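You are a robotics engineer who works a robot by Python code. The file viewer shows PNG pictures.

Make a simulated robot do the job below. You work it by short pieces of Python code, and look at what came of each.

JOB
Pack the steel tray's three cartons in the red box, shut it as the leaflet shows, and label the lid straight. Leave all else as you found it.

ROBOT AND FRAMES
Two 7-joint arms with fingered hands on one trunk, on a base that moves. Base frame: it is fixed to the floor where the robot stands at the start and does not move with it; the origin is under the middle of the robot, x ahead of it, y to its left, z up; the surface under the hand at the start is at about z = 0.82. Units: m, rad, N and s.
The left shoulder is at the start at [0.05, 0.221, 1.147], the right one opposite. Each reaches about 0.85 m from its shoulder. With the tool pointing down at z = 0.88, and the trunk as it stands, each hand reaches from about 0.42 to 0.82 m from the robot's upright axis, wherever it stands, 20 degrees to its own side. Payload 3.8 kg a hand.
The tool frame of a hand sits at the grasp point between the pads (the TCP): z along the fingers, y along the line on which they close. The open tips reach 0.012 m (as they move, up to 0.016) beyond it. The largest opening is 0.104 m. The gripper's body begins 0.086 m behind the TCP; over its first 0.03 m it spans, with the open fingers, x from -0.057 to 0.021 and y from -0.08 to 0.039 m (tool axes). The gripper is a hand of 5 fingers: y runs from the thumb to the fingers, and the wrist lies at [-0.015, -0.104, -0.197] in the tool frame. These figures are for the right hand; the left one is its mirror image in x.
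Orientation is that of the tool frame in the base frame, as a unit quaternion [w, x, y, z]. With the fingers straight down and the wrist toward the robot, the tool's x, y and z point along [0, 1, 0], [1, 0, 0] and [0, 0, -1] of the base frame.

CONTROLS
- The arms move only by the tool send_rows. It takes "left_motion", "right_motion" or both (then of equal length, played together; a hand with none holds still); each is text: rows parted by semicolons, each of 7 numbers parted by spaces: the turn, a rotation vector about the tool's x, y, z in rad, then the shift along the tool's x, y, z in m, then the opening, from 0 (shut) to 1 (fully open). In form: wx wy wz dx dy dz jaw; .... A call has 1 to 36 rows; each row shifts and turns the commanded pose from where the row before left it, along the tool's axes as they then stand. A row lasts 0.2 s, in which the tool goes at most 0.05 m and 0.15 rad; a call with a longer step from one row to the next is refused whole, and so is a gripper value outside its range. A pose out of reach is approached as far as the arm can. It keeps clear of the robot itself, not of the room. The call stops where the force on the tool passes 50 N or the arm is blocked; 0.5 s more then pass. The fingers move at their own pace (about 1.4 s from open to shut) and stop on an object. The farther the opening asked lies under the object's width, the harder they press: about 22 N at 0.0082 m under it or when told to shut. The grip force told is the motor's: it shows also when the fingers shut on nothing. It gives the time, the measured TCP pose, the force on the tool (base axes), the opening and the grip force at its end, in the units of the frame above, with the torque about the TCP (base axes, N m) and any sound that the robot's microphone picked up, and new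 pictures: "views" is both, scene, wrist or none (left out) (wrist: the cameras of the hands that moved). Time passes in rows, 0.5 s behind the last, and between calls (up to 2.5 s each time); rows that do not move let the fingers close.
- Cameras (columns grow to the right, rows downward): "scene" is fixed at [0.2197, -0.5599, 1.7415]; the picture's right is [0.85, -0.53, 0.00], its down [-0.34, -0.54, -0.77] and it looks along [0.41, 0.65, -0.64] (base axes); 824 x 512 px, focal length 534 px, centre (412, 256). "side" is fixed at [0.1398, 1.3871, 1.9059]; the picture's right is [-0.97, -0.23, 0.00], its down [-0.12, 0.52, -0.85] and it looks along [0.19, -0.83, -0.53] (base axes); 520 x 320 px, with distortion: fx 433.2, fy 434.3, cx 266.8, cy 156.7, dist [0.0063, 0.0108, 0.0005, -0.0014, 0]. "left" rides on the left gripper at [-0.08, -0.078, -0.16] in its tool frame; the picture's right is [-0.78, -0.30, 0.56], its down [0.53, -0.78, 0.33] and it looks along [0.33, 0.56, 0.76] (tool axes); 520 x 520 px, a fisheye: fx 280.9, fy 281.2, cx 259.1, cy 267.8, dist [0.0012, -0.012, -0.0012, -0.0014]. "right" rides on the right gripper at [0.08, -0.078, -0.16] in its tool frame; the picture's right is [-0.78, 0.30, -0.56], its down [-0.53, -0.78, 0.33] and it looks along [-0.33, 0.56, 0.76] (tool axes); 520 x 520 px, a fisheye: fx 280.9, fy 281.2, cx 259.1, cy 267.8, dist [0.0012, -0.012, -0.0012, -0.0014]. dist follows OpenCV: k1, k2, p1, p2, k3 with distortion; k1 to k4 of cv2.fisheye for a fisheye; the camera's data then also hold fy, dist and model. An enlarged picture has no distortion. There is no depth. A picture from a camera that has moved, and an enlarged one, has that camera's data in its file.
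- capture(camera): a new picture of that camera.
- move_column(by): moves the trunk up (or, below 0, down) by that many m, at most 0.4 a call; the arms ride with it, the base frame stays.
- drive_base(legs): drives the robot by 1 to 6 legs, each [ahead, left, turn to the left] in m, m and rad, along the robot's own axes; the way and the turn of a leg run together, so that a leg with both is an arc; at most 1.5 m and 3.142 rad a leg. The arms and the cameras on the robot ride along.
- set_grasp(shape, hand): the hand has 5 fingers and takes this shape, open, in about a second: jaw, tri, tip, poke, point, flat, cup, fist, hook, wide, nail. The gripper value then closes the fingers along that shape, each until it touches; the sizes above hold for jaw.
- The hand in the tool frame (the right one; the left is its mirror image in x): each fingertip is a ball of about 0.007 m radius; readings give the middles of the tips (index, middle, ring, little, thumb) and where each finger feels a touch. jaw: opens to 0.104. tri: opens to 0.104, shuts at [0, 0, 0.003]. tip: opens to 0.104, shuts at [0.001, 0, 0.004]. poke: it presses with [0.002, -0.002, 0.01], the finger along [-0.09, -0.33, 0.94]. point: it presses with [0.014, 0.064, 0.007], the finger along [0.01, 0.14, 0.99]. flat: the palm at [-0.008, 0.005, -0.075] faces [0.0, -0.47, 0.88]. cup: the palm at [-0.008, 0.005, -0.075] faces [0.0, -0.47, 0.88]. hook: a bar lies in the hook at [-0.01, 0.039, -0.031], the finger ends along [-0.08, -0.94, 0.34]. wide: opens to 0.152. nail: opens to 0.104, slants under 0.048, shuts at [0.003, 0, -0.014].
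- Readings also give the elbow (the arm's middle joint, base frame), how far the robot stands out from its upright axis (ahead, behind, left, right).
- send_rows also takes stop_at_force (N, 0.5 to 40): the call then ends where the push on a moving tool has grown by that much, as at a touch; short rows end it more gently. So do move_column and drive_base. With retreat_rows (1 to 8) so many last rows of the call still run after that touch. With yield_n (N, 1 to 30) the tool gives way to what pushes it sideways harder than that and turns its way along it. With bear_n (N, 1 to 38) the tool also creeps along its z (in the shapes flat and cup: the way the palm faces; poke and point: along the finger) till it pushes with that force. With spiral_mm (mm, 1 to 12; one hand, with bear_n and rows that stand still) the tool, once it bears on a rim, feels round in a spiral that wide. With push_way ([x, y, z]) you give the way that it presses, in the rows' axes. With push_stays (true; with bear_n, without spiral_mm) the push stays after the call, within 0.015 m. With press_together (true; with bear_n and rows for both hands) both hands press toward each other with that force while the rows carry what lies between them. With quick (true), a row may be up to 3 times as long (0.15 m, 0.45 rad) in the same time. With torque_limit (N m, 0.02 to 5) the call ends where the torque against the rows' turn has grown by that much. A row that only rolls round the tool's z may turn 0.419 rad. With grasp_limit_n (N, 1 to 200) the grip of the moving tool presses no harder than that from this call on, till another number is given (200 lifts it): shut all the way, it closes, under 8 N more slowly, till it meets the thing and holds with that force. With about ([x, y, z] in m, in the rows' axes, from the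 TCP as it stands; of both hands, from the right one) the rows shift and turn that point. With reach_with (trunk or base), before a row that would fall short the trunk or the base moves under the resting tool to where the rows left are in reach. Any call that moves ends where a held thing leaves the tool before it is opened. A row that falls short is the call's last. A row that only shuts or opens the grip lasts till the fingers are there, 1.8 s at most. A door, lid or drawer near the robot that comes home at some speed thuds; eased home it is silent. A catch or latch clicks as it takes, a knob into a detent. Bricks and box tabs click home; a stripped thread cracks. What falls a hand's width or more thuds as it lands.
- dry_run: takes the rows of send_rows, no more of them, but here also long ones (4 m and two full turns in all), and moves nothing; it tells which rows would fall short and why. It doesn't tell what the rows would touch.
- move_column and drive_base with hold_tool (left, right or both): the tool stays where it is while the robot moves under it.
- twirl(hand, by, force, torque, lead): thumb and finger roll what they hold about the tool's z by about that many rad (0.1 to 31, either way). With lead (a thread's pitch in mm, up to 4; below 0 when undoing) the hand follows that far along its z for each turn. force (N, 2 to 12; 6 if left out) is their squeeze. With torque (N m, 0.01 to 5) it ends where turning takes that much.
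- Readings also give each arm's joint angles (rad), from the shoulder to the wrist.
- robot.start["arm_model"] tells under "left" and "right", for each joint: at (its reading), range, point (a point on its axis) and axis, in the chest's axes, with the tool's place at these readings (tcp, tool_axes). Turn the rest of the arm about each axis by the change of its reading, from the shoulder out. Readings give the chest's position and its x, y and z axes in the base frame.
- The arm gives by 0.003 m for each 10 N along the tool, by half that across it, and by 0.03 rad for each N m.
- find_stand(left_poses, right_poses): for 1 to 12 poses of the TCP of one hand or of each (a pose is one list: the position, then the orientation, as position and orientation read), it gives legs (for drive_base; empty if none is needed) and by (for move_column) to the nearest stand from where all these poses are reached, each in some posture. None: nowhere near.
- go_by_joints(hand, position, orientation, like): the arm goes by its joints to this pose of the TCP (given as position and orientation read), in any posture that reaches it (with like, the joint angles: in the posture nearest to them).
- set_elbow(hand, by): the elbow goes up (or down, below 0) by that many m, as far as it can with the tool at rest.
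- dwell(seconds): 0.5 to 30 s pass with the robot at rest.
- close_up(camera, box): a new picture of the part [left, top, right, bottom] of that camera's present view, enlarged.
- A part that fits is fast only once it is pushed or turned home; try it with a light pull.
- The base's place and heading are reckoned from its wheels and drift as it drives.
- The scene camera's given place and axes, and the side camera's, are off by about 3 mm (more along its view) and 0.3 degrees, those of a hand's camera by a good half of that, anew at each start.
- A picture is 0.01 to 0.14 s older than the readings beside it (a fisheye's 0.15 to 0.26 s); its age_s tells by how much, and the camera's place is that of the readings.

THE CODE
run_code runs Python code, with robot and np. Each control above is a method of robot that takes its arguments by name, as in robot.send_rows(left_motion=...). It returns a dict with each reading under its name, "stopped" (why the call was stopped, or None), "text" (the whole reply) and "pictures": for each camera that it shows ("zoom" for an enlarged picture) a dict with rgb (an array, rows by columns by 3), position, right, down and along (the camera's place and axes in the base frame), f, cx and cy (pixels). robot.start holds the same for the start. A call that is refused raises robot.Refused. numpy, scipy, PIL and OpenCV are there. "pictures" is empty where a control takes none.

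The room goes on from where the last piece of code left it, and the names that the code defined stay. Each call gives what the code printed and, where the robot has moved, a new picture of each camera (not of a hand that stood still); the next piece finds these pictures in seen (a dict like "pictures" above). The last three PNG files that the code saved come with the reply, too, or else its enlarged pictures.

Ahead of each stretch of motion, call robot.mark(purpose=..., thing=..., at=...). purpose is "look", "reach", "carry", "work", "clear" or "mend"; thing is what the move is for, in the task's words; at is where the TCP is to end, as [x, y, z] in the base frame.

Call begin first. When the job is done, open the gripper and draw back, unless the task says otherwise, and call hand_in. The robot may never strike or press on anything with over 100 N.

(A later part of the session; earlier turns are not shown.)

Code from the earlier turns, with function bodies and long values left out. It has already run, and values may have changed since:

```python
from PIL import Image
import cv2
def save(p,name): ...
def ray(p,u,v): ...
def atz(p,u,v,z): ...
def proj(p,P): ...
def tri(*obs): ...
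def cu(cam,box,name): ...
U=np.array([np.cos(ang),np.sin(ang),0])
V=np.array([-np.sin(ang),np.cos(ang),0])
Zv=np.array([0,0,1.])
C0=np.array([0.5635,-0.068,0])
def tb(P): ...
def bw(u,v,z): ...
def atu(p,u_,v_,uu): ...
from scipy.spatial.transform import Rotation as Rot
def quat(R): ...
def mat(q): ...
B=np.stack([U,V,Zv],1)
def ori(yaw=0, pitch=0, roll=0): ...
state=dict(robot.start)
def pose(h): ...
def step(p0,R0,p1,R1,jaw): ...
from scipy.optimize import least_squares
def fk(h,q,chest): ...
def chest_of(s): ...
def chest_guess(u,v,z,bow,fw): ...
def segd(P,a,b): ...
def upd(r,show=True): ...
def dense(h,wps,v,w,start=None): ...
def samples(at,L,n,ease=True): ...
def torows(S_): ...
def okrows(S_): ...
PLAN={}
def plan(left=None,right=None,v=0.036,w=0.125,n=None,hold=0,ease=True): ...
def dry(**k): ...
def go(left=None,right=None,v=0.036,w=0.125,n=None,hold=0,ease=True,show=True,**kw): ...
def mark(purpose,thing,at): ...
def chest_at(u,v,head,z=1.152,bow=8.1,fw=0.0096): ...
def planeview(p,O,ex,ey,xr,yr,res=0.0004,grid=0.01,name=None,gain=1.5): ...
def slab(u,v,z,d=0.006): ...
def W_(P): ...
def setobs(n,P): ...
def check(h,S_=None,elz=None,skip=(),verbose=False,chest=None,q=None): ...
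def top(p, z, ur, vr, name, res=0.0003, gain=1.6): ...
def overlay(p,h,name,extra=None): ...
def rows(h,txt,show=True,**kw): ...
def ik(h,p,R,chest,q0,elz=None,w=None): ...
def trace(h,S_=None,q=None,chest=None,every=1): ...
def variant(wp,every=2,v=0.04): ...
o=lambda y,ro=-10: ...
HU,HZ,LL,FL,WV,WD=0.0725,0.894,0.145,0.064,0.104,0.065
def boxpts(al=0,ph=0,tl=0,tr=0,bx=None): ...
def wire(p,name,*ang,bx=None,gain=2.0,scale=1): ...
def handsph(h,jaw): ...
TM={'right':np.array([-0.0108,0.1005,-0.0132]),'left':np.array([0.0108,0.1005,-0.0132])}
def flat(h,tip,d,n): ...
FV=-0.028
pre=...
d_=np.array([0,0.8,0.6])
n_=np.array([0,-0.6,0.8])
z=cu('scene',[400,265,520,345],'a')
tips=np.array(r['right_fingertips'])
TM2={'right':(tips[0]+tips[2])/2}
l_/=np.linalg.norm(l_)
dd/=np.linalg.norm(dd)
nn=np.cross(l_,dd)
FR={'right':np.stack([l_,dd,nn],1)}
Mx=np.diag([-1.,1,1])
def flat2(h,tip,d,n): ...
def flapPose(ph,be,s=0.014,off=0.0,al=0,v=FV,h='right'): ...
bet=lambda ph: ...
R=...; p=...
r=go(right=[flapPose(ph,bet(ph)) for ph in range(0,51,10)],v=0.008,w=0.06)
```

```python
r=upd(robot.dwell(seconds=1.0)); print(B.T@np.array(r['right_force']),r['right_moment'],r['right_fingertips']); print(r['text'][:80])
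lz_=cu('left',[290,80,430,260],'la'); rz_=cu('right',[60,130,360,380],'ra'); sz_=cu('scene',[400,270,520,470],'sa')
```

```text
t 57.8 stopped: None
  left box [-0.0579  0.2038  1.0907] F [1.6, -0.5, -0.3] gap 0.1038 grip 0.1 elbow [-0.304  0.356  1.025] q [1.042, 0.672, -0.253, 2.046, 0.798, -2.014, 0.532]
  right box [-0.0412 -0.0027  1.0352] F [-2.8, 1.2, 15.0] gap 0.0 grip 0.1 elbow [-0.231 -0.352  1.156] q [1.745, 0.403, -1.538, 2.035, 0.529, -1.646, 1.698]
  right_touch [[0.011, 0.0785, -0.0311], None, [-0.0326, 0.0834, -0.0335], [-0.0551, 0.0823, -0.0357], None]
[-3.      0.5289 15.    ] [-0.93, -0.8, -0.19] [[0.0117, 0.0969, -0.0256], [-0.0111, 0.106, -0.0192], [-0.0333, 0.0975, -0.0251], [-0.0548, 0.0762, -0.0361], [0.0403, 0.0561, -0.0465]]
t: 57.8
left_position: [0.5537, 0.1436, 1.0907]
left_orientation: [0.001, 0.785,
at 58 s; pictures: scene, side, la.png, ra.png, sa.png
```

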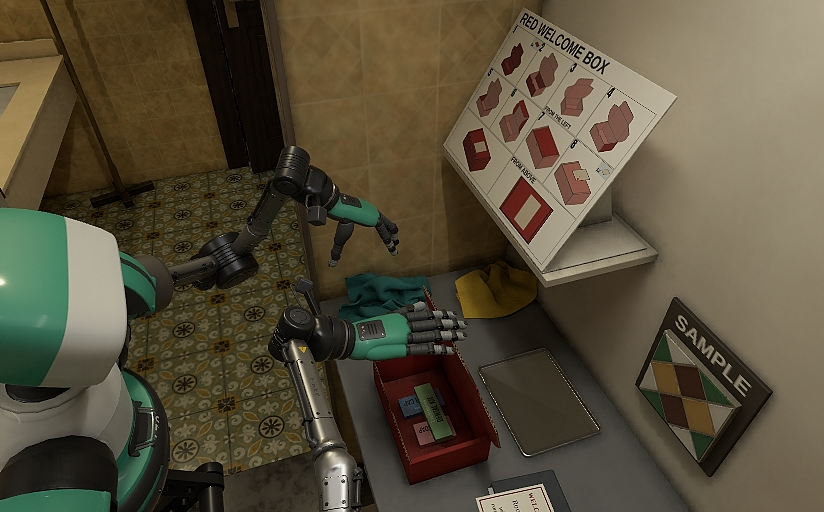

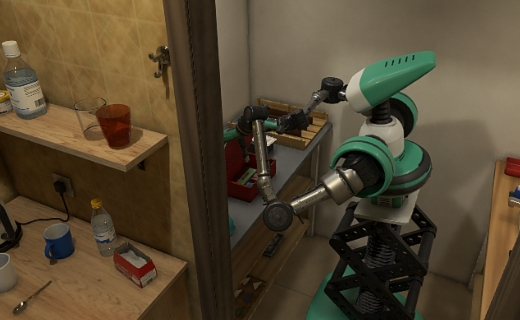

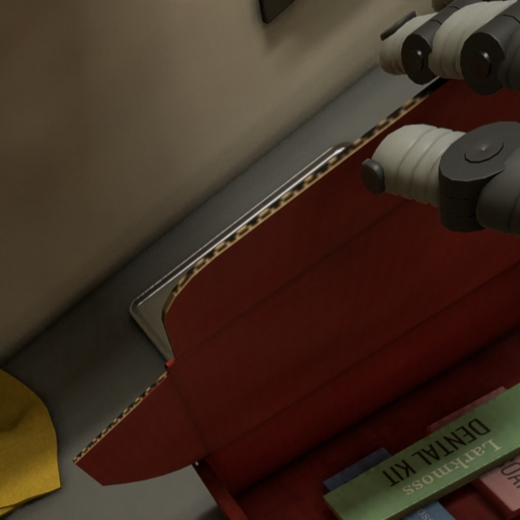

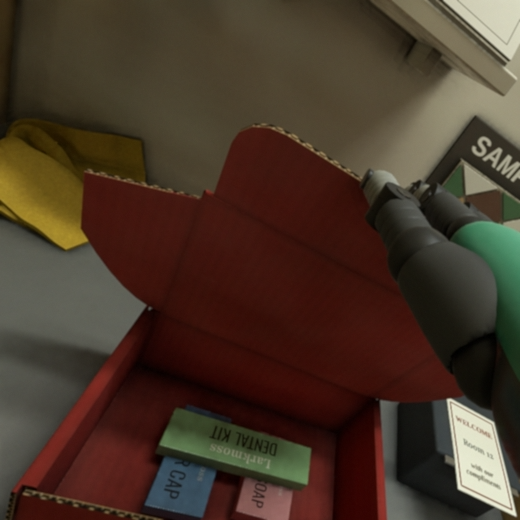

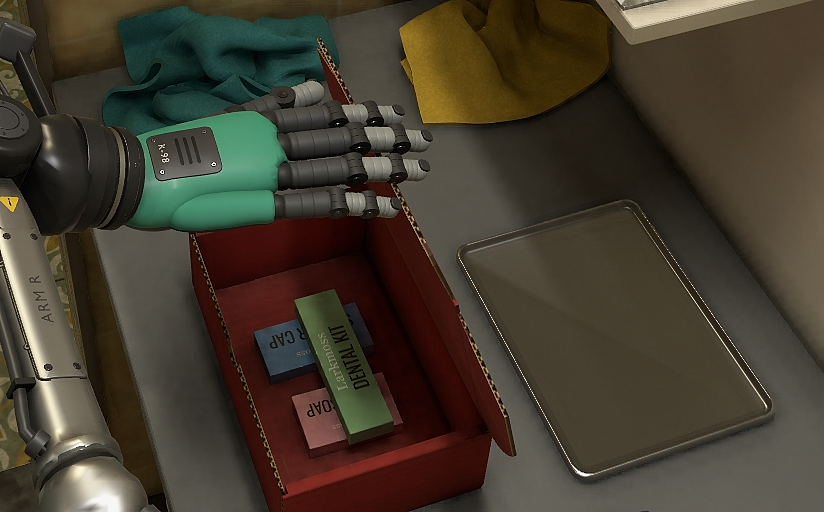

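```python
p,R=pose('right')
for tp in ([0.011, 0.0785, -0.0311],[-0.0326, 0.0834, -0.0335],[-0.0551, 0.0823, -0.0357]): print('touch',tb(p+R@np.array(tp)))
X,e=tri((lz_,170,362),(rz_,207,191)); print('lid corner L',tb(X),e)
X,e=tri((lz_,73,461),(rz_,84,171)); print('wing tip L',tb(X),e)
X,e=tri((lz_,197,463),(rz_,151,307)); print('hinge L',tb(X),e)
def atv(p,a,b,vv):
    o_,d=ray(p,a,b); t_=(vv-(o_-C0)@V)/(d@V); return tb(o_+t_*d)
print('lid corner R',atv(sz_,456,302,-0.1035),'flap edge',atv(sz_,410,222,-0.078))
print('tip',tb(p+R@TM2['right']),B.T@R@FR['right'])
wire(lz_,'w1',14,0); wire(rz_,'w2',14,0); wire(sz_,'w3',14,0)
```

```text
touch [ 0.0167 -0.0023  1.0976]
touch [ 0.0171 -0.0462  1.0973]
touch [ 0.0136 -0.0685  1.0964]
lid corner L [0.0385 0.1005 1.0381] [0.0004, 0.0004]
wing tip L [0.0481 0.1654 1.0067] [0.0001, 0.0001]
hinge L [0.0694 0.1104 0.8995] [0.0018, 0.0018]
lid corner R [ 0.0417 -0.1035  1.0374] flap edge [ 0.0181 -0.078   1.0941]
tip [ 0.0335 -0.0256  1.0939] [[ 0.0088  0.9795 -0.2014]
 [ 0.9997 -0.0129 -0.0189]
 [-0.0211 -0.2012 -0.9793]]
at 58 s; pictures: w1.png, w2.png, w3.png
```

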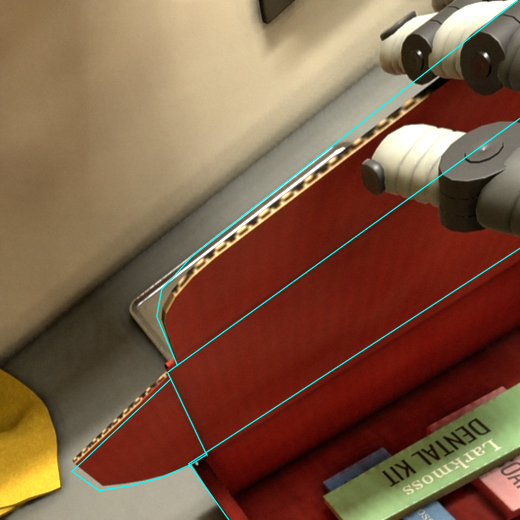

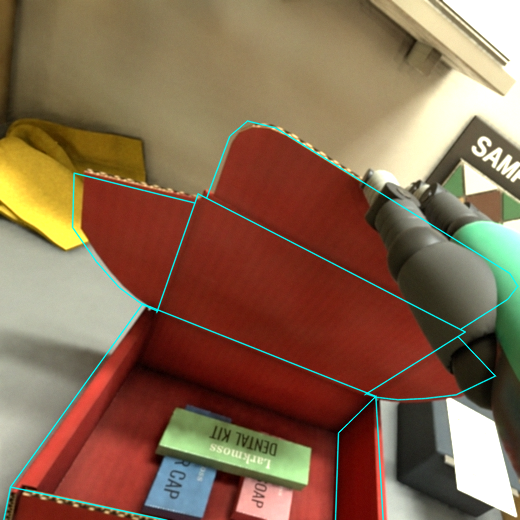

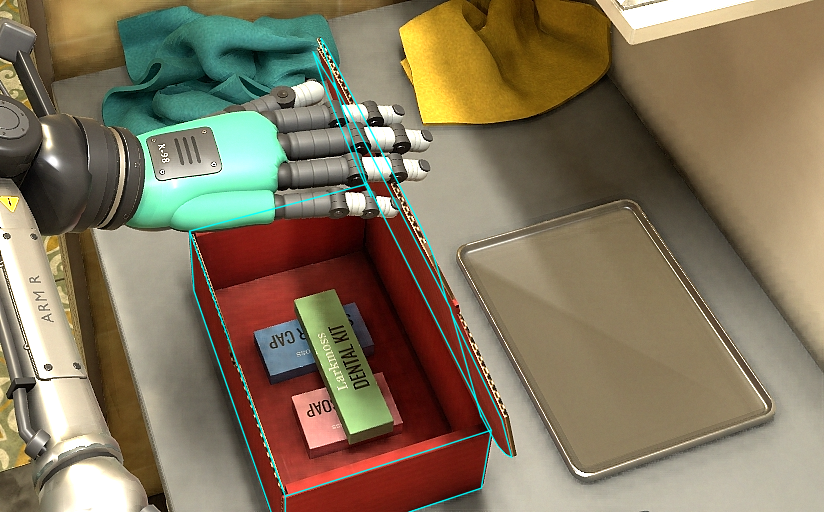

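```python
CMD={'right':PLAN['right'][-1]}
_dense=dense
USECMD=set()
def dense(h,wps,v,w,start=None):
    if start is None and h in USECMD: start=CMD[h]
    return _dense(h,wps,v,w,start)
def goc(cmd=('left','right'),**k):
    USECMD.update(h for h in cmd if h in CMD)
    try: r=go(**k)
    finally: USECMD.clear()
    for h in PLAN: CMD[h]=PLAN[h][-1]
    return r
pc,Rc,_=CMD['right']
r=goc(right=[(pc+0.001*U-0.006*Zv,Rc)],n=3,ease=False)
p,R=pose('right'); print(B.T@np.array(r['right_force']),tb(p+R@TM2['right']))
sz_=cu('scene',[400,270,520,470],'sa'); lz_=cu('left',[290,80,430,260],'la')
```

```text
t 58.9 stopped: None
  left box [-0.0594  0.2032  1.0893] F [-0.1, 0.1, 0.1] gap 0.1038 grip 0.0 elbow [-0.304  0.356  1.025] q [1.042, 0.672, -0.253, 2.046, 0.798, -2.014, 0.532]
  right box [-0.0387 -0.0037  1.0329] F [-3.1, 0.0, 18.3] gap 0.0 grip 0.0 elbow [-0.228 -0.35   1.151] q [1.738, 0.4, -1.548, 2.032, 0.508, -1.646, 1.705]
  right_touch [None, None, [-0.0333, 0.0833, -0.0356], [-0.054, 0.0833, -0.0367], None]
[-3.0181 -0.7079 18.3   ] [ 0.0351 -0.0269  1.0926]
at 60 s; pictures: scene, right, side, sa.png, la.png
```

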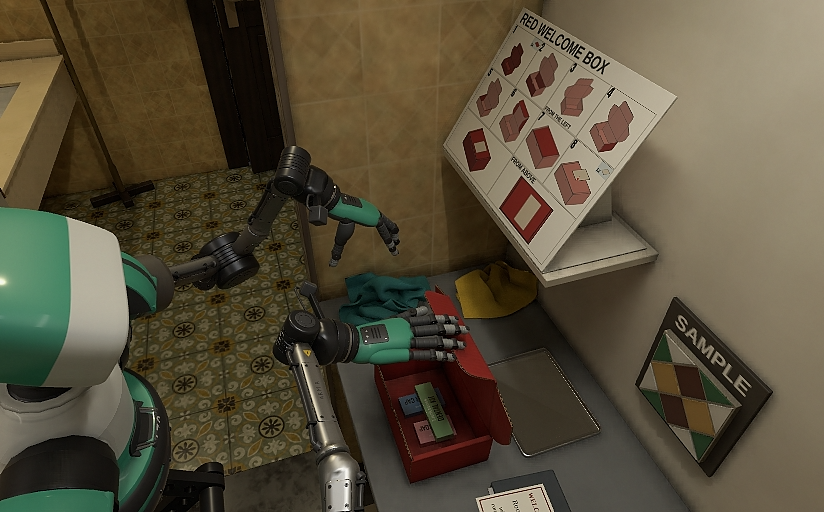

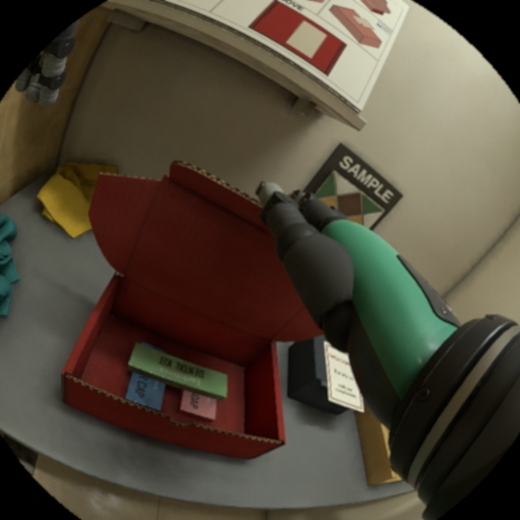

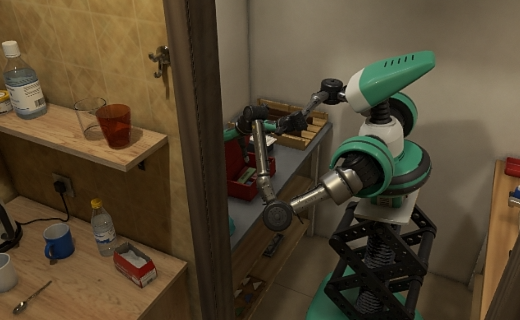

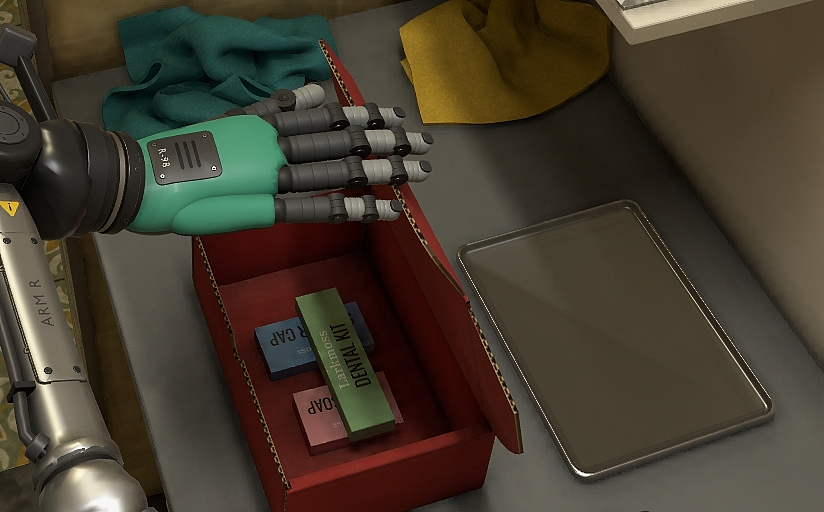

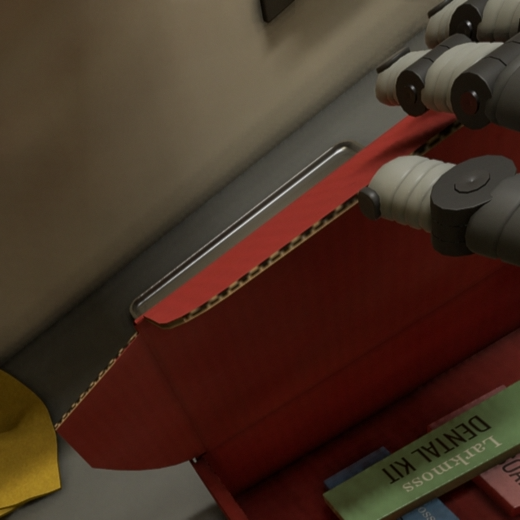

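```python
sz_=cu('scene',[400,270,520,490],'sa'); lz_=cu('left',[280,60,520,340],'la'); rz_=cu('right',[50,130,360,480],'ra')
wire(lz_,'w1',0,60); wire(rz_,'w2',0,60); wire(sz_,'w3',0,60)
print(tb(rz_['position']),tb(pose('right')[0]+pose('right')[1]@np.array([0.08,-0.078,-0.16])))
```

```text
[-0.1674  0.0715  1.1489] [-0.1737  0.074   1.1505]
at 60 s; pictures: w1.png, w2.png, w3.png
```

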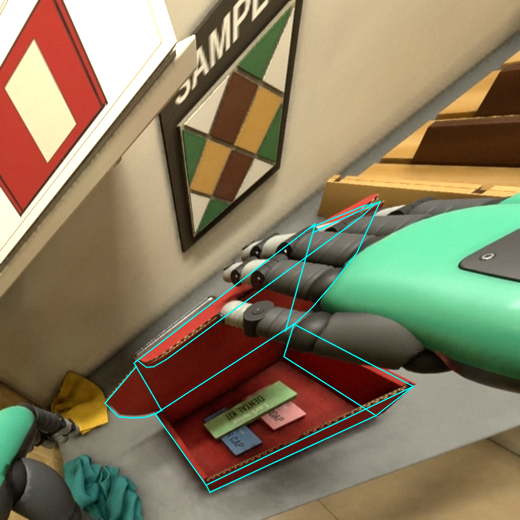

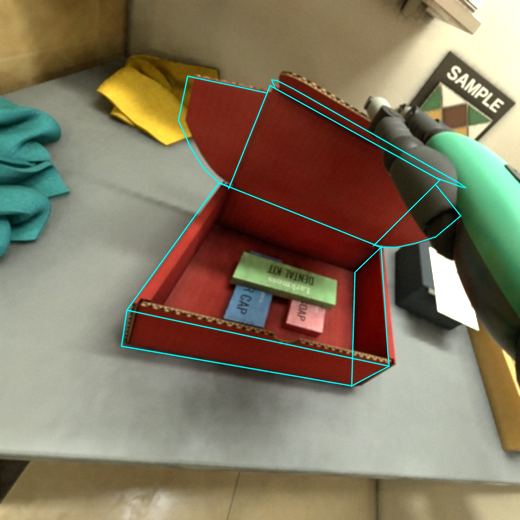

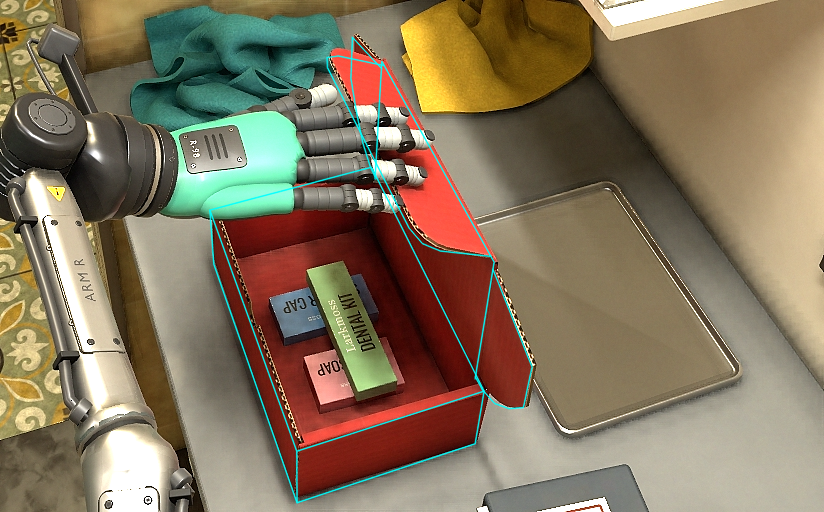

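```python
wp=[flapPose(ph,bet(ph),al=4,off=-0.001) for ph in range(60,101,10)]
print([tb(p+R@TM2['right']).round(3) for p,R in wp])
r=goc(right=wp,v=0.008,w=0.06,hold=2)
p,R=pose('right'); print(B.T@np.array(r['right_force']),tb(p+R@TM2['right']))
sz_=cu('scene',[380,270,520,490],'sa'); rz_=cu('right',[50,130,360,480],'ra')
wire(rz_,'w2',4,100); wire(sz_,'w3',4,100)
```

```text
[array([ 0.02 , -0.028,  1.068]), array([ 0.016, -0.028,  1.06 ]), array([ 0.013, -0.028,  1.051]), array([ 0.012, -0.028,  1.043]), array([ 0.012, -0.028,  1.034])]
t 62.3 stopped: None
  left box [-0.057   0.2043  1.0888] F [0.3, 0.6, 0.0] gap 0.1038 grip 0.0 elbow [-0.304  0.356  1.025] q [1.042, 0.672, -0.253, 2.046, 0.798, -2.014, 0.532]
  right box [-0.0655 -0.0044  0.9829] F [-0.4, -0.5, 3.9] gap 0.0 grip 0.0 elbow [-0.232 -0.352  1.134] q [1.665, 0.414, -1.611, 2.108, 0.463, -1.662, 1.792]
  right_touch [None, [-0.0105, 0.1052, -0.0169], [-0.0326, 0.0976, -0.0229], None, None]
[-0.2753 -0.5781  3.9   ] [ 0.0116 -0.0279  1.0381]
at 63 s; pictures: scene, right, side, ra.png, w2.png, w3.png
```

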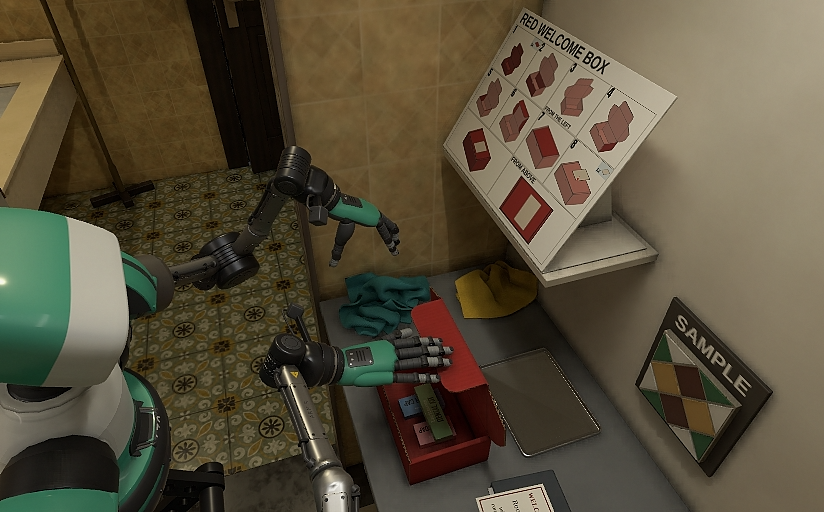

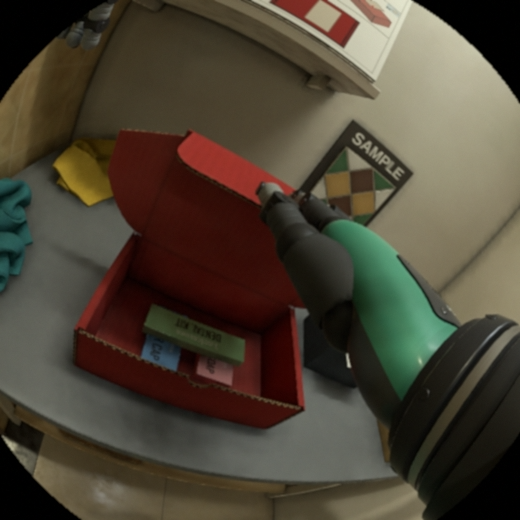

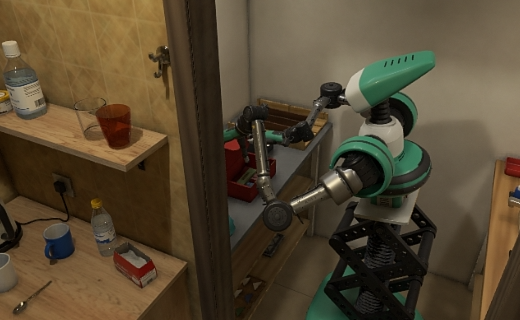

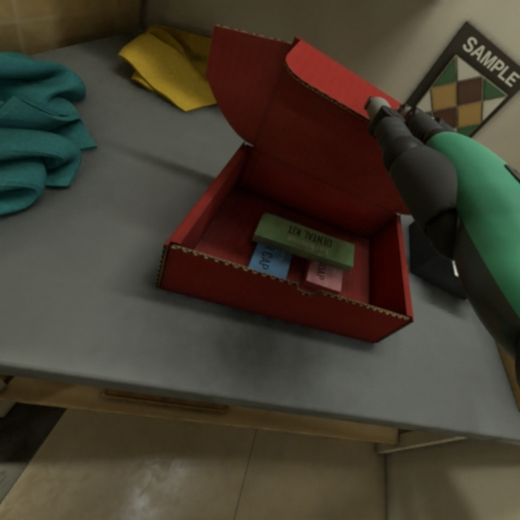

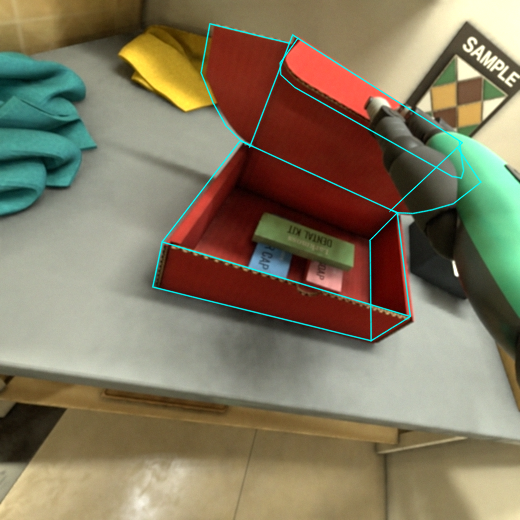

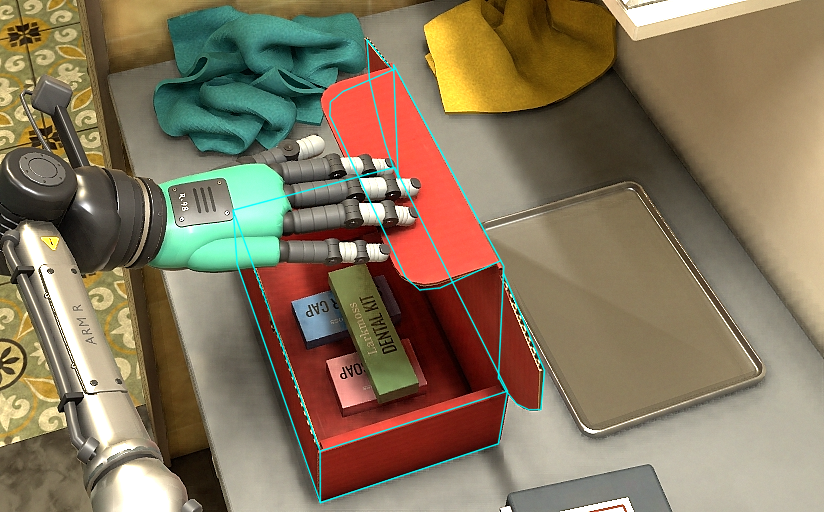

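```python
def holdPose(al,v,off,be=26,yaw=30,s=0.022,h='right'):
    a_,b_,y_=np.radians([al,be,yaw]); K=np.array([0.0735,v,HZ])+(LL+0.002)*np.array([-np.sin(a_),0,np.cos(a_)])
    d0=np.array([np.cos(b_),0,-np.sin(b_)]); n=np.array([-np.sin(b_),0,-np.cos(b_)])
    return flat2(h,K+s*d0-0.0045*n+off*np.array([-np.sin(a_),0,np.cos(a_)]),d0*np.cos(y_)+np.array([0,np.sin(y_),0]),n)
pc,Rc,_=CMD['right']
wp=[(pc+0.026*Zv+0.004*U,Rc),holdPose(2,0.0,0.03,yaw=18),holdPose(2,0.005,0.012)]
mark('reach','lid of the red box',wp[-1][0])
r=goc(right=wp,v=0.025,w=0.1)
sz_=cu('scene',[380,270,520,490],'sa'); lz_=cu('left',[280,80,440,260],'la'); rz_=robot.capture(camera='right')['pictures']['right']
wire(lz_,'w1',1,80); wire(rz_,'w2',1,80,scale=2); wire(sz_,'w3',1,80)
```

```text
t 64.7 stopped: None
  left box [-0.0571  0.2041  1.0889] F [-0.3, 0.3, -0.3] gap 0.1038 grip 0.0 elbow [-0.304  0.356  1.025] q [1.044, 0.672, -0.253, 2.046, 0.798, -2.014, 0.532]
  right box [-0.0007 -0.0046  1.0155] F [0.6, -0.7, 3.7] gap 0.0 grip 0.1 elbow [-0.26  -0.414  1.128] q [1.602, 0.644, -1.386, 1.848, 0.981, -0.93, 1.101]
  right_touch [None, None, [-0.0343, 0.0968, -0.0203], [-0.0585, 0.0804, -0.034], None]
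at 65 s; pictures: scene, right, side, w1.png, w2.png, w3.png
```

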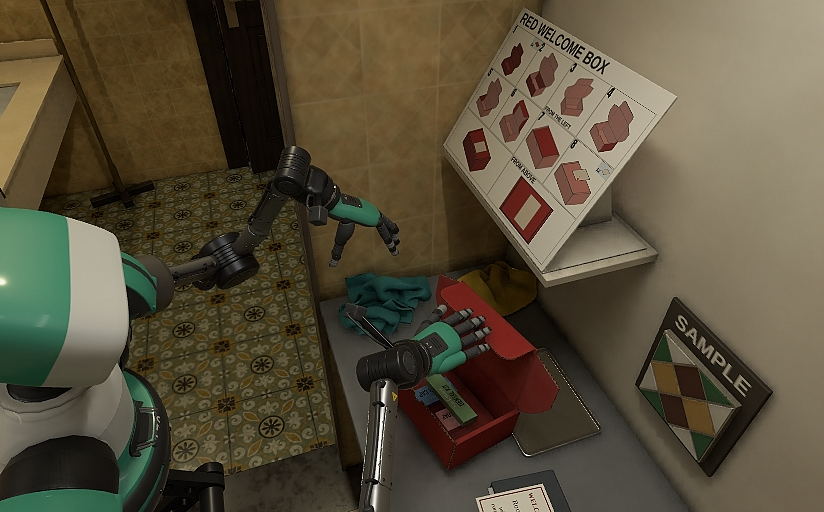

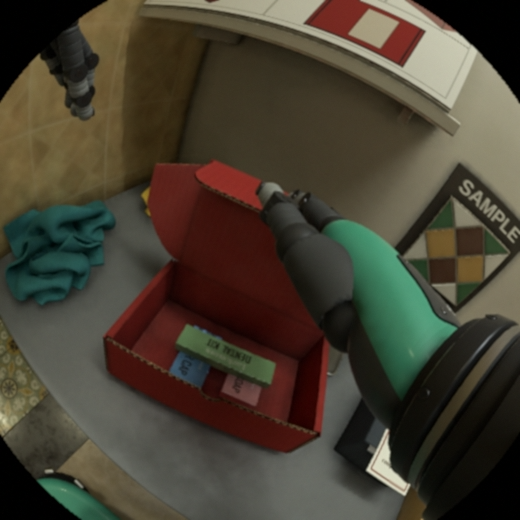

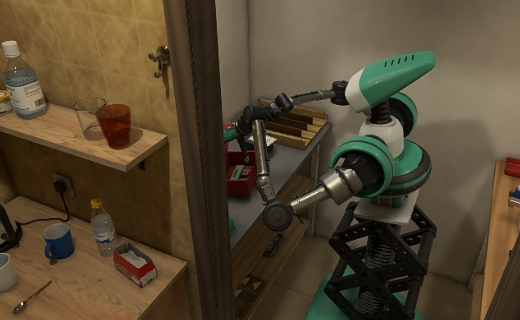

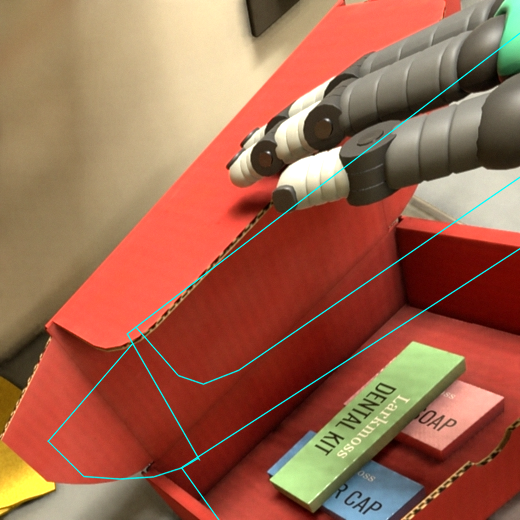

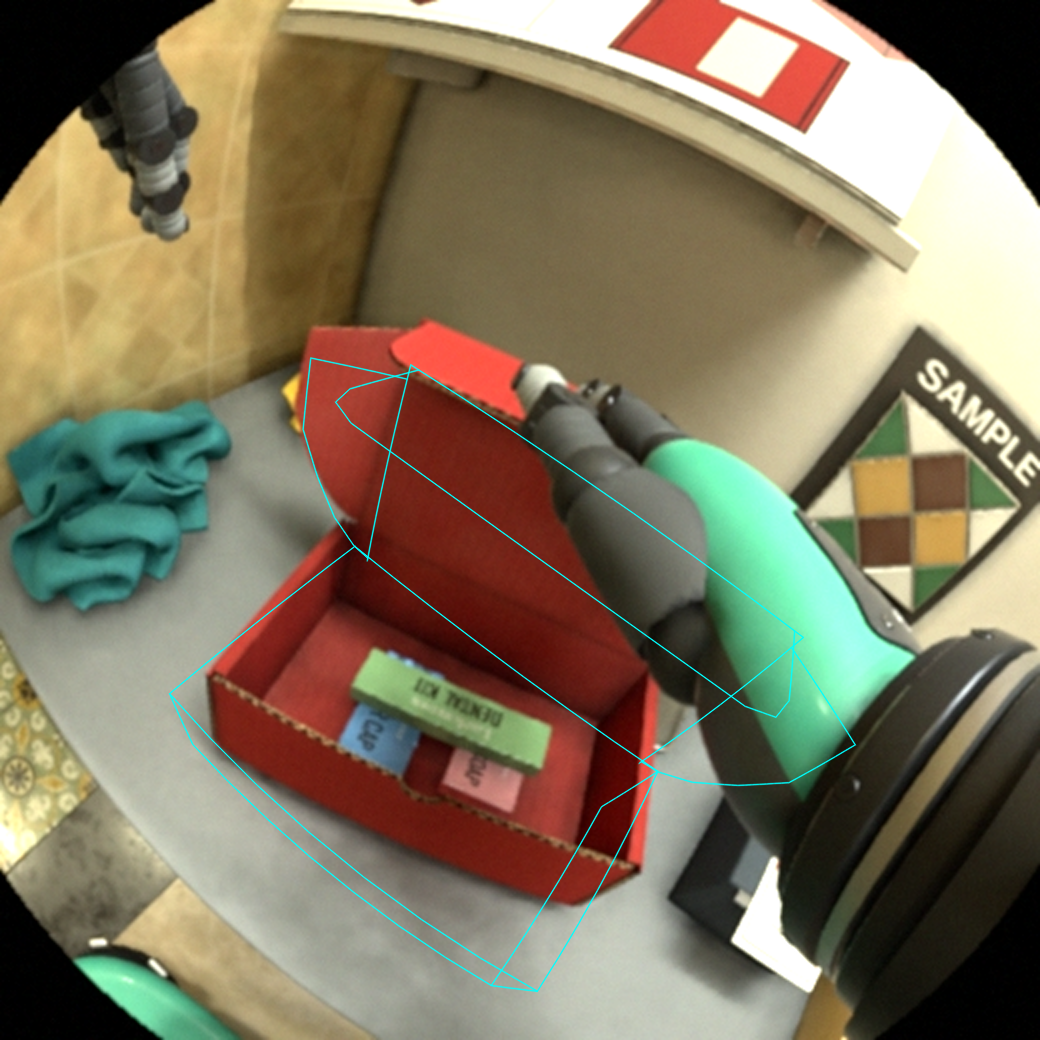

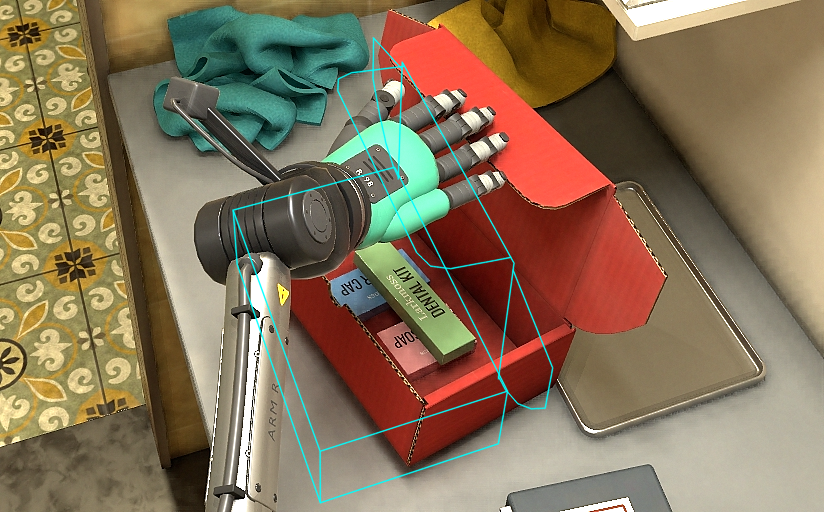

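```python
sz_=cu('scene',[400,270,580,480],'sa'); lz_=cu('left',[260,50,500,310],'la'); rz_=cu('right',[90,150,350,460],'ra')
```

```text
at 65 s; pictures: sa.png, la.png, ra.png
```

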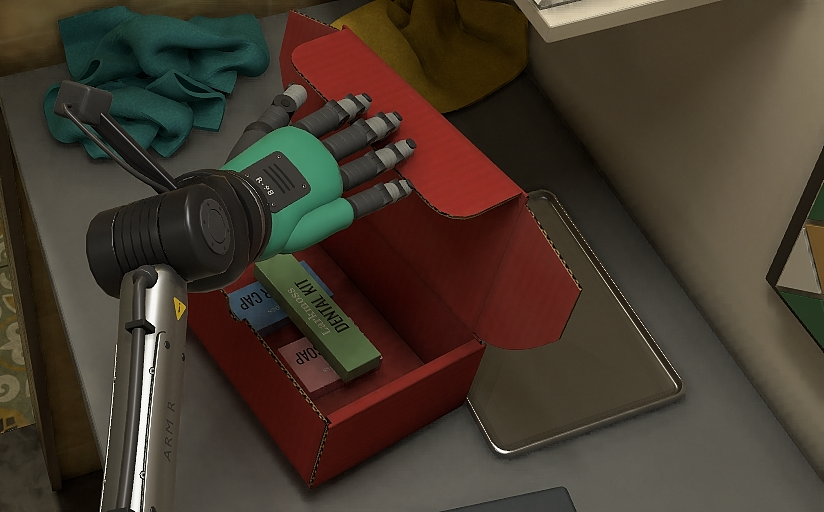

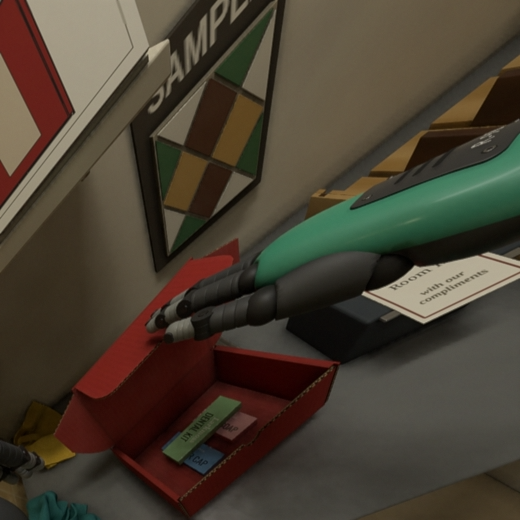

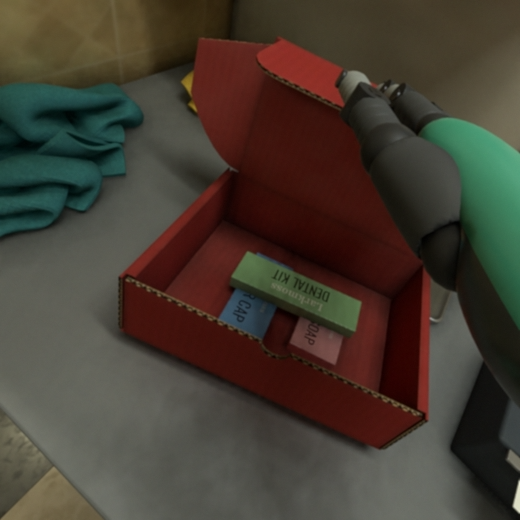

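```python
def named(al,ph,tl,tr):
    al,ph,tl,tr=np.radians([al,ph,tl,tr])
    e=np.array([-np.sin(al),0,np.cos(al)]); n=np.array([-np.cos(al),0,-np.sin(al)]); H=np.array([HU,0,HZ]); Y=np.array([0,1.,0])
    f=np.array([-np.sin(al+ph),0,np.cos(al+ph)]); K=H+LL*e
    D=dict(FLt=(-0.075,0.1165,0.896),FRt=(-0.075,-0.1165,0.896),BLt=(0.072,0.1165,0.896),BRt=(0.072,-0.1165,0.896),FLb=(-0.075,0.1165,0.82),FRb=(-0.075,-0.1165,0.82),BRb=(0.074,-0.1165,0.82),BLb=(0.074,0.1165,0.82),
       KL=K+WV*Y,KR=K-WV*Y,EL=K+0.081*Y+FL*f,ER=K-0.081*Y+FL*f,CL=K+0.094*Y+(FL-0.005)*f,CR=K-0.094*Y+(FL-0.005)*f)
    for s_,th,nm in ((1,tl,'L'),(-1,tr,'R')):
        w=s_*Y*np.cos(th)+n*np.sin(th); D['W'+nm]=H+s_*WV*Y+WD*w+0.114*e; D['W'+nm+'2']=H+s_*WV*Y+WD*w+0.064*e
    return {k:np.array(v,float) for k,v in D.items()}
def place(P,x):
    # x: u,v,yaw,tilt(back, about the back bottom edge)
    P=np.atleast_2d(P); E=np.array([0.074,0,0.82])
    P=(P-E)@Rot.from_euler('y',x[3],degrees=True).as_matrix().T+E
    return P@Rot.from_euler('z',x[2],degrees=True).as_matrix().T+np.array([x[0],x[1],0])
def fit(obs,x0,free):
    x0=np.array(x0,float)
    def f(y):
        x=x0.copy(); x[free]=y; N=named(*x[4:]); e=[]
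        for p,nm,a,b in obs:
            P=W_(place(N[nm],x))[0]; o_,d=ray(p,a,b); e+=list(np.cross(P-o_,d))
        return e
    r=least_squares(f,x0[free]); x=x0.copy(); x[free]=r.x
    print('u,v,yaw,tilt,al,ph,tl,tr',x.round(4),'res mm',(np.linalg.norm(r.fun.reshape(-1,3),axis=1)*1000).round(1)); return x
def wire(p,name,x,gain=2.0,scale=1):
    im=np.clip(np.asarray(p['rgb']).astype(float)*gain,0,255).astype(np.uint8)
    im=np.ascontiguousarray(cv2.resize(im,None,fx=scale,fy=scale,interpolation=cv2.INTER_CUBIC))
    for l in boxpts(*x[4:],bx=dict(u=0,v=0,yaw=0)):
        l=place(l,x); P=np.vstack([np.linspace(a_,b_,8) for a_,b_ in zip(l[:-1],l[1:])]); uv=(proj(p,W_(P))+0.5)*scale-0.5
        cv2.polylines(im,[np.round(uv*8).astype(np.int32)],False,(0,255,255),1,cv2.LINE_AA,3)
    Image.fromarray(im).save(name+'.png')
obs=[(sz_,'FRt',328,423),(sz_,'FRb',309,488),(sz_,'BRt',486,345),(sz_,'BRb',466,402),(sz_,'KR',526,195),(sz_,'KL',346,28),(sz_,'WR',581,290),(sz_,'WL',289,11),(sz_,'WR2',559,340),
 (rz_,'FLt',119,276),(rz_,'FLb',120,329),(rz_,'FRt',428,418),(rz_,'FRb',381,450),(rz_,'BLt',229,169),(rz_,'KL',279,38),(rz_,'WL',199,38),(rz_,'CL',258,57),
 (lz_,'FRt',338,365),(lz_,'FLt',180,503),(lz_,'KL',74,388),(lz_,'WL',54,433),(sz_,'CR',462,219)]
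X=fit(obs,[0.03,0,10,5,-10,80,0,0],[0,1,2,3,4,5])
wire(sz_,'w3',X); wire(rz_,'w2',X)
print({k:place(v,X)[0].round(3) for k,v in named(*X[4:]).items()})
p,R=pose('right'); print([tb(p+R@np.array(t_)).round(3) for t_ in state['right_fingertips']])
```

```text
u,v,yaw,tilt,al,ph,tl,tr [ 0.0361  0.0059 14.6493  7.8725 -3.9659 92.9502  0.      0.    ] res mm [5.2 4.5 2.8 5.4 2.4 0.3 2.1 2.8 1.4 2.1 1.8 3.7 4.4 3.3 1.5 0.5 0.9 5.2
 0.9 4.8 5.  3.7]
{'FLt': array([-0.054,  0.103,  0.916]), 'FRt': array([ 0.004, -0.123,  0.916]), 'BLt': array([0.086, 0.139, 0.896]), 'BRt': array([ 0.145, -0.086,  0.896]), 'FLb': array([-0.065,  0.1  ,  0.84 ]), 'FRb': array([-0.006, -0.125,  0.84 ]), 'BRb': array([ 0.137, -0.088,  0.82 ]), 'BLb': array([0.078, 0.137, 0.82 ]), 'KL': array([0.119, 0.135, 1.035]), 'KR': array([ 0.171, -0.066,  1.035]), 'EL': array([0.063, 0.097, 1.045]), 'ER': array([ 0.104, -0.06 ,  1.045]), 'CL': array([0.065, 0.111, 1.045]), 'CR': array([ 0.112, -0.071,  1.045]), 'WL': array([0.096, 0.196, 1.005]), 'WL2': array([0.086, 0.194, 0.956]), 'WR': array([ 0.181, -0.131,  1.005]), 'WR2': array([ 0.172, -0.133,  0.956])}
[array([0.082, 0.026, 1.064]), array([0.099, 0.01 , 1.052]), array([ 0.1  , -0.013,  1.049]), array([ 0.084, -0.044,  1.047]), array([0.032, 0.03 , 1.084])]
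at 65 s; pictures: w3.png, w2.png
```

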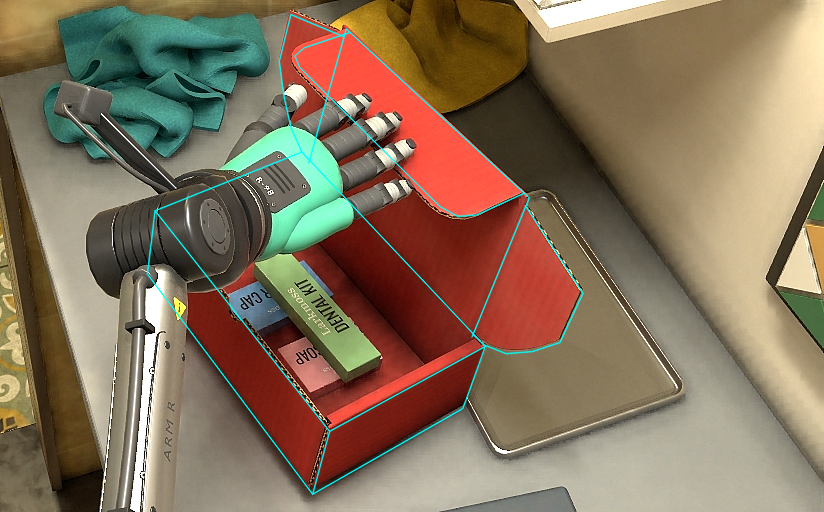

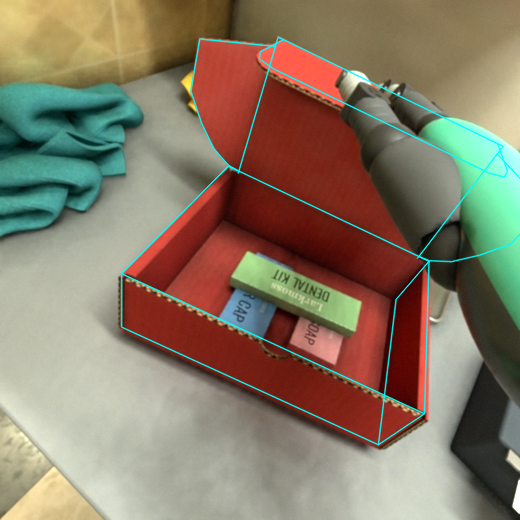

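```python
pc,Rc,_=CMD['right']
U2=U*np.cos(np.radians(14.6))+V*np.sin(np.radians(14.6))
wp=[(pc-0.022*U2-0.001*Zv,Rc),(pc-0.044*U2-0.002*Zv,Rc),(pc-0.046*U2+0.018*Zv,Rc),(pc-0.038*U2+0.042*Zv,Rc),(pc-0.028*U2+0.075*Zv,Rc)]
mark('mend','red box',wp[-1][0])
r=goc(right=wp,v=0.012)
sz_=cu('scene',[390,250,580,480],'sa'); lz_=cu('left',[250,50,500,310],'la'); rz_=cu('right',[60,150,350,490],'ra')
```

```text
t 67.6 stopped: None
  left box [-0.0566  0.2028  1.0885] F [0.2, 0.3, -0.5] gap 0.1038 grip 0.1 elbow [-0.304  0.356  1.025] q [1.044, 0.672, -0.253, 2.046, 0.798, -2.014, 0.532]
  right box [-0.0284 -0.0117  1.0846] F [-0.4, -0.3, 0.4] gap 0.0 grip 0.1 elbow [-0.264 -0.425  1.153] q [1.71, 0.67, -1.292, 1.918, 1.134, -1.079, 1.091]
at 68 s; pictures: scene, right, side, sa.png, la.png, ra.png
```

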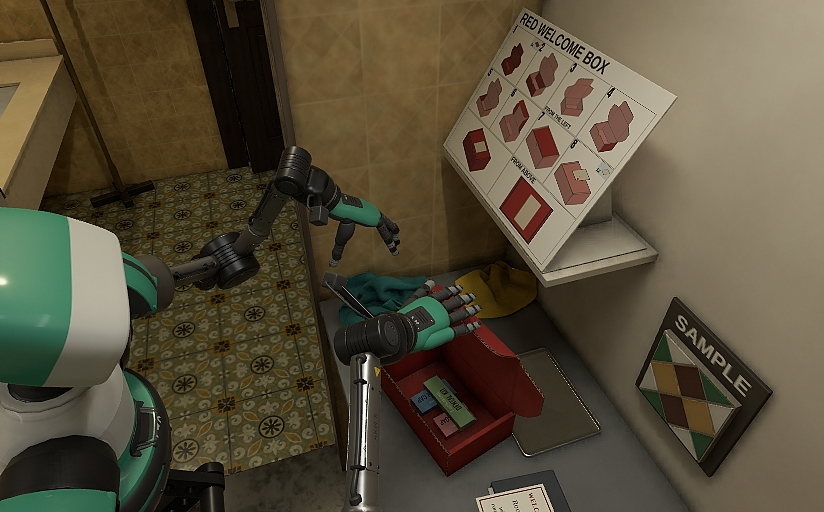

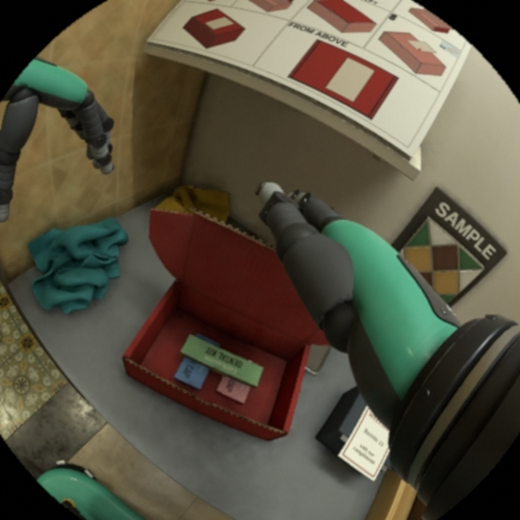

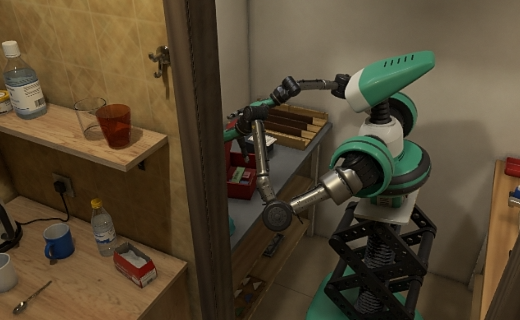

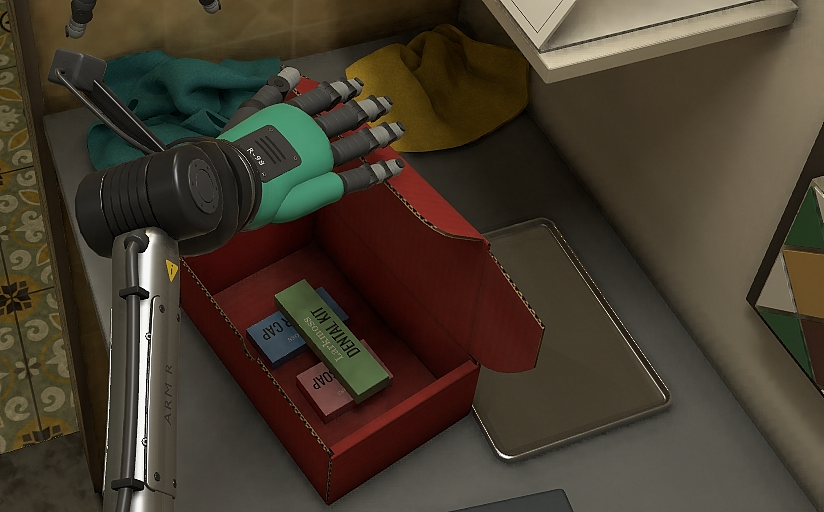

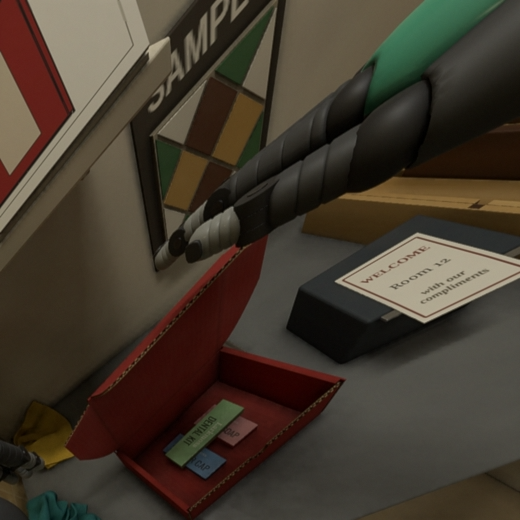

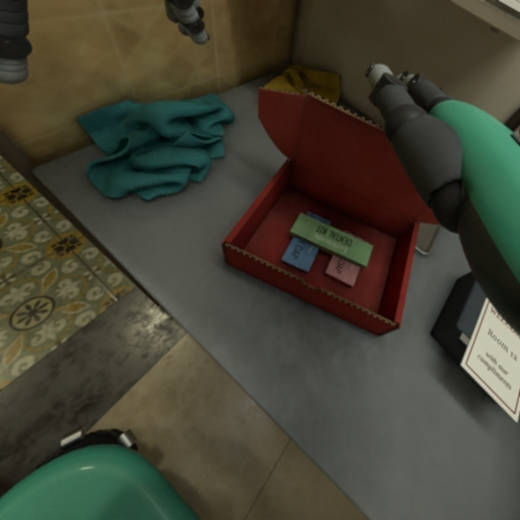

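```python
obs=[(sz_,'FRt',331,455),(sz_,'FRb',329,504),(sz_,'BRt',480,367),(sz_,'BRb',471,411),(sz_,'KR',490,245),(sz_,'WR',544,329),(sz_,'WR2',535,370),(sz_,'CR',440,231),
 (rz_,'FLt',222,243),(rz_,'FLb',227,263),(rz_,'FRt',399,327),(rz_,'FRb',381,336),(rz_,'BLt',288,159),(rz_,'WL',259,88),
 (lz_,'FRt',345,379),(lz_,'FLt',188,514),(lz_,'KL',90,400),(lz_,'WL',66,445)]
X=fit(obs,[0.03,0,14,0,0,45,0,0],[0,1,2,4,5])
wire(sz_,'w3',X); wire(rz_,'w2',X); wire(lz_,'w1',X)
```

```text
u,v,yaw,tilt,al,ph,tl,tr [ 0.0357  0.0064 14.5586  0.      0.6822 49.4151  0.      0.    ] res mm [3.2 3.6 2.  5.4 1.1 1.8 0.7 1.3 2.3 0.2 3.6 5.  1.9 1.2 4.5 3.3 3.9 4.6]
at 68 s; pictures: w3.png, w2.png, w1.png
```

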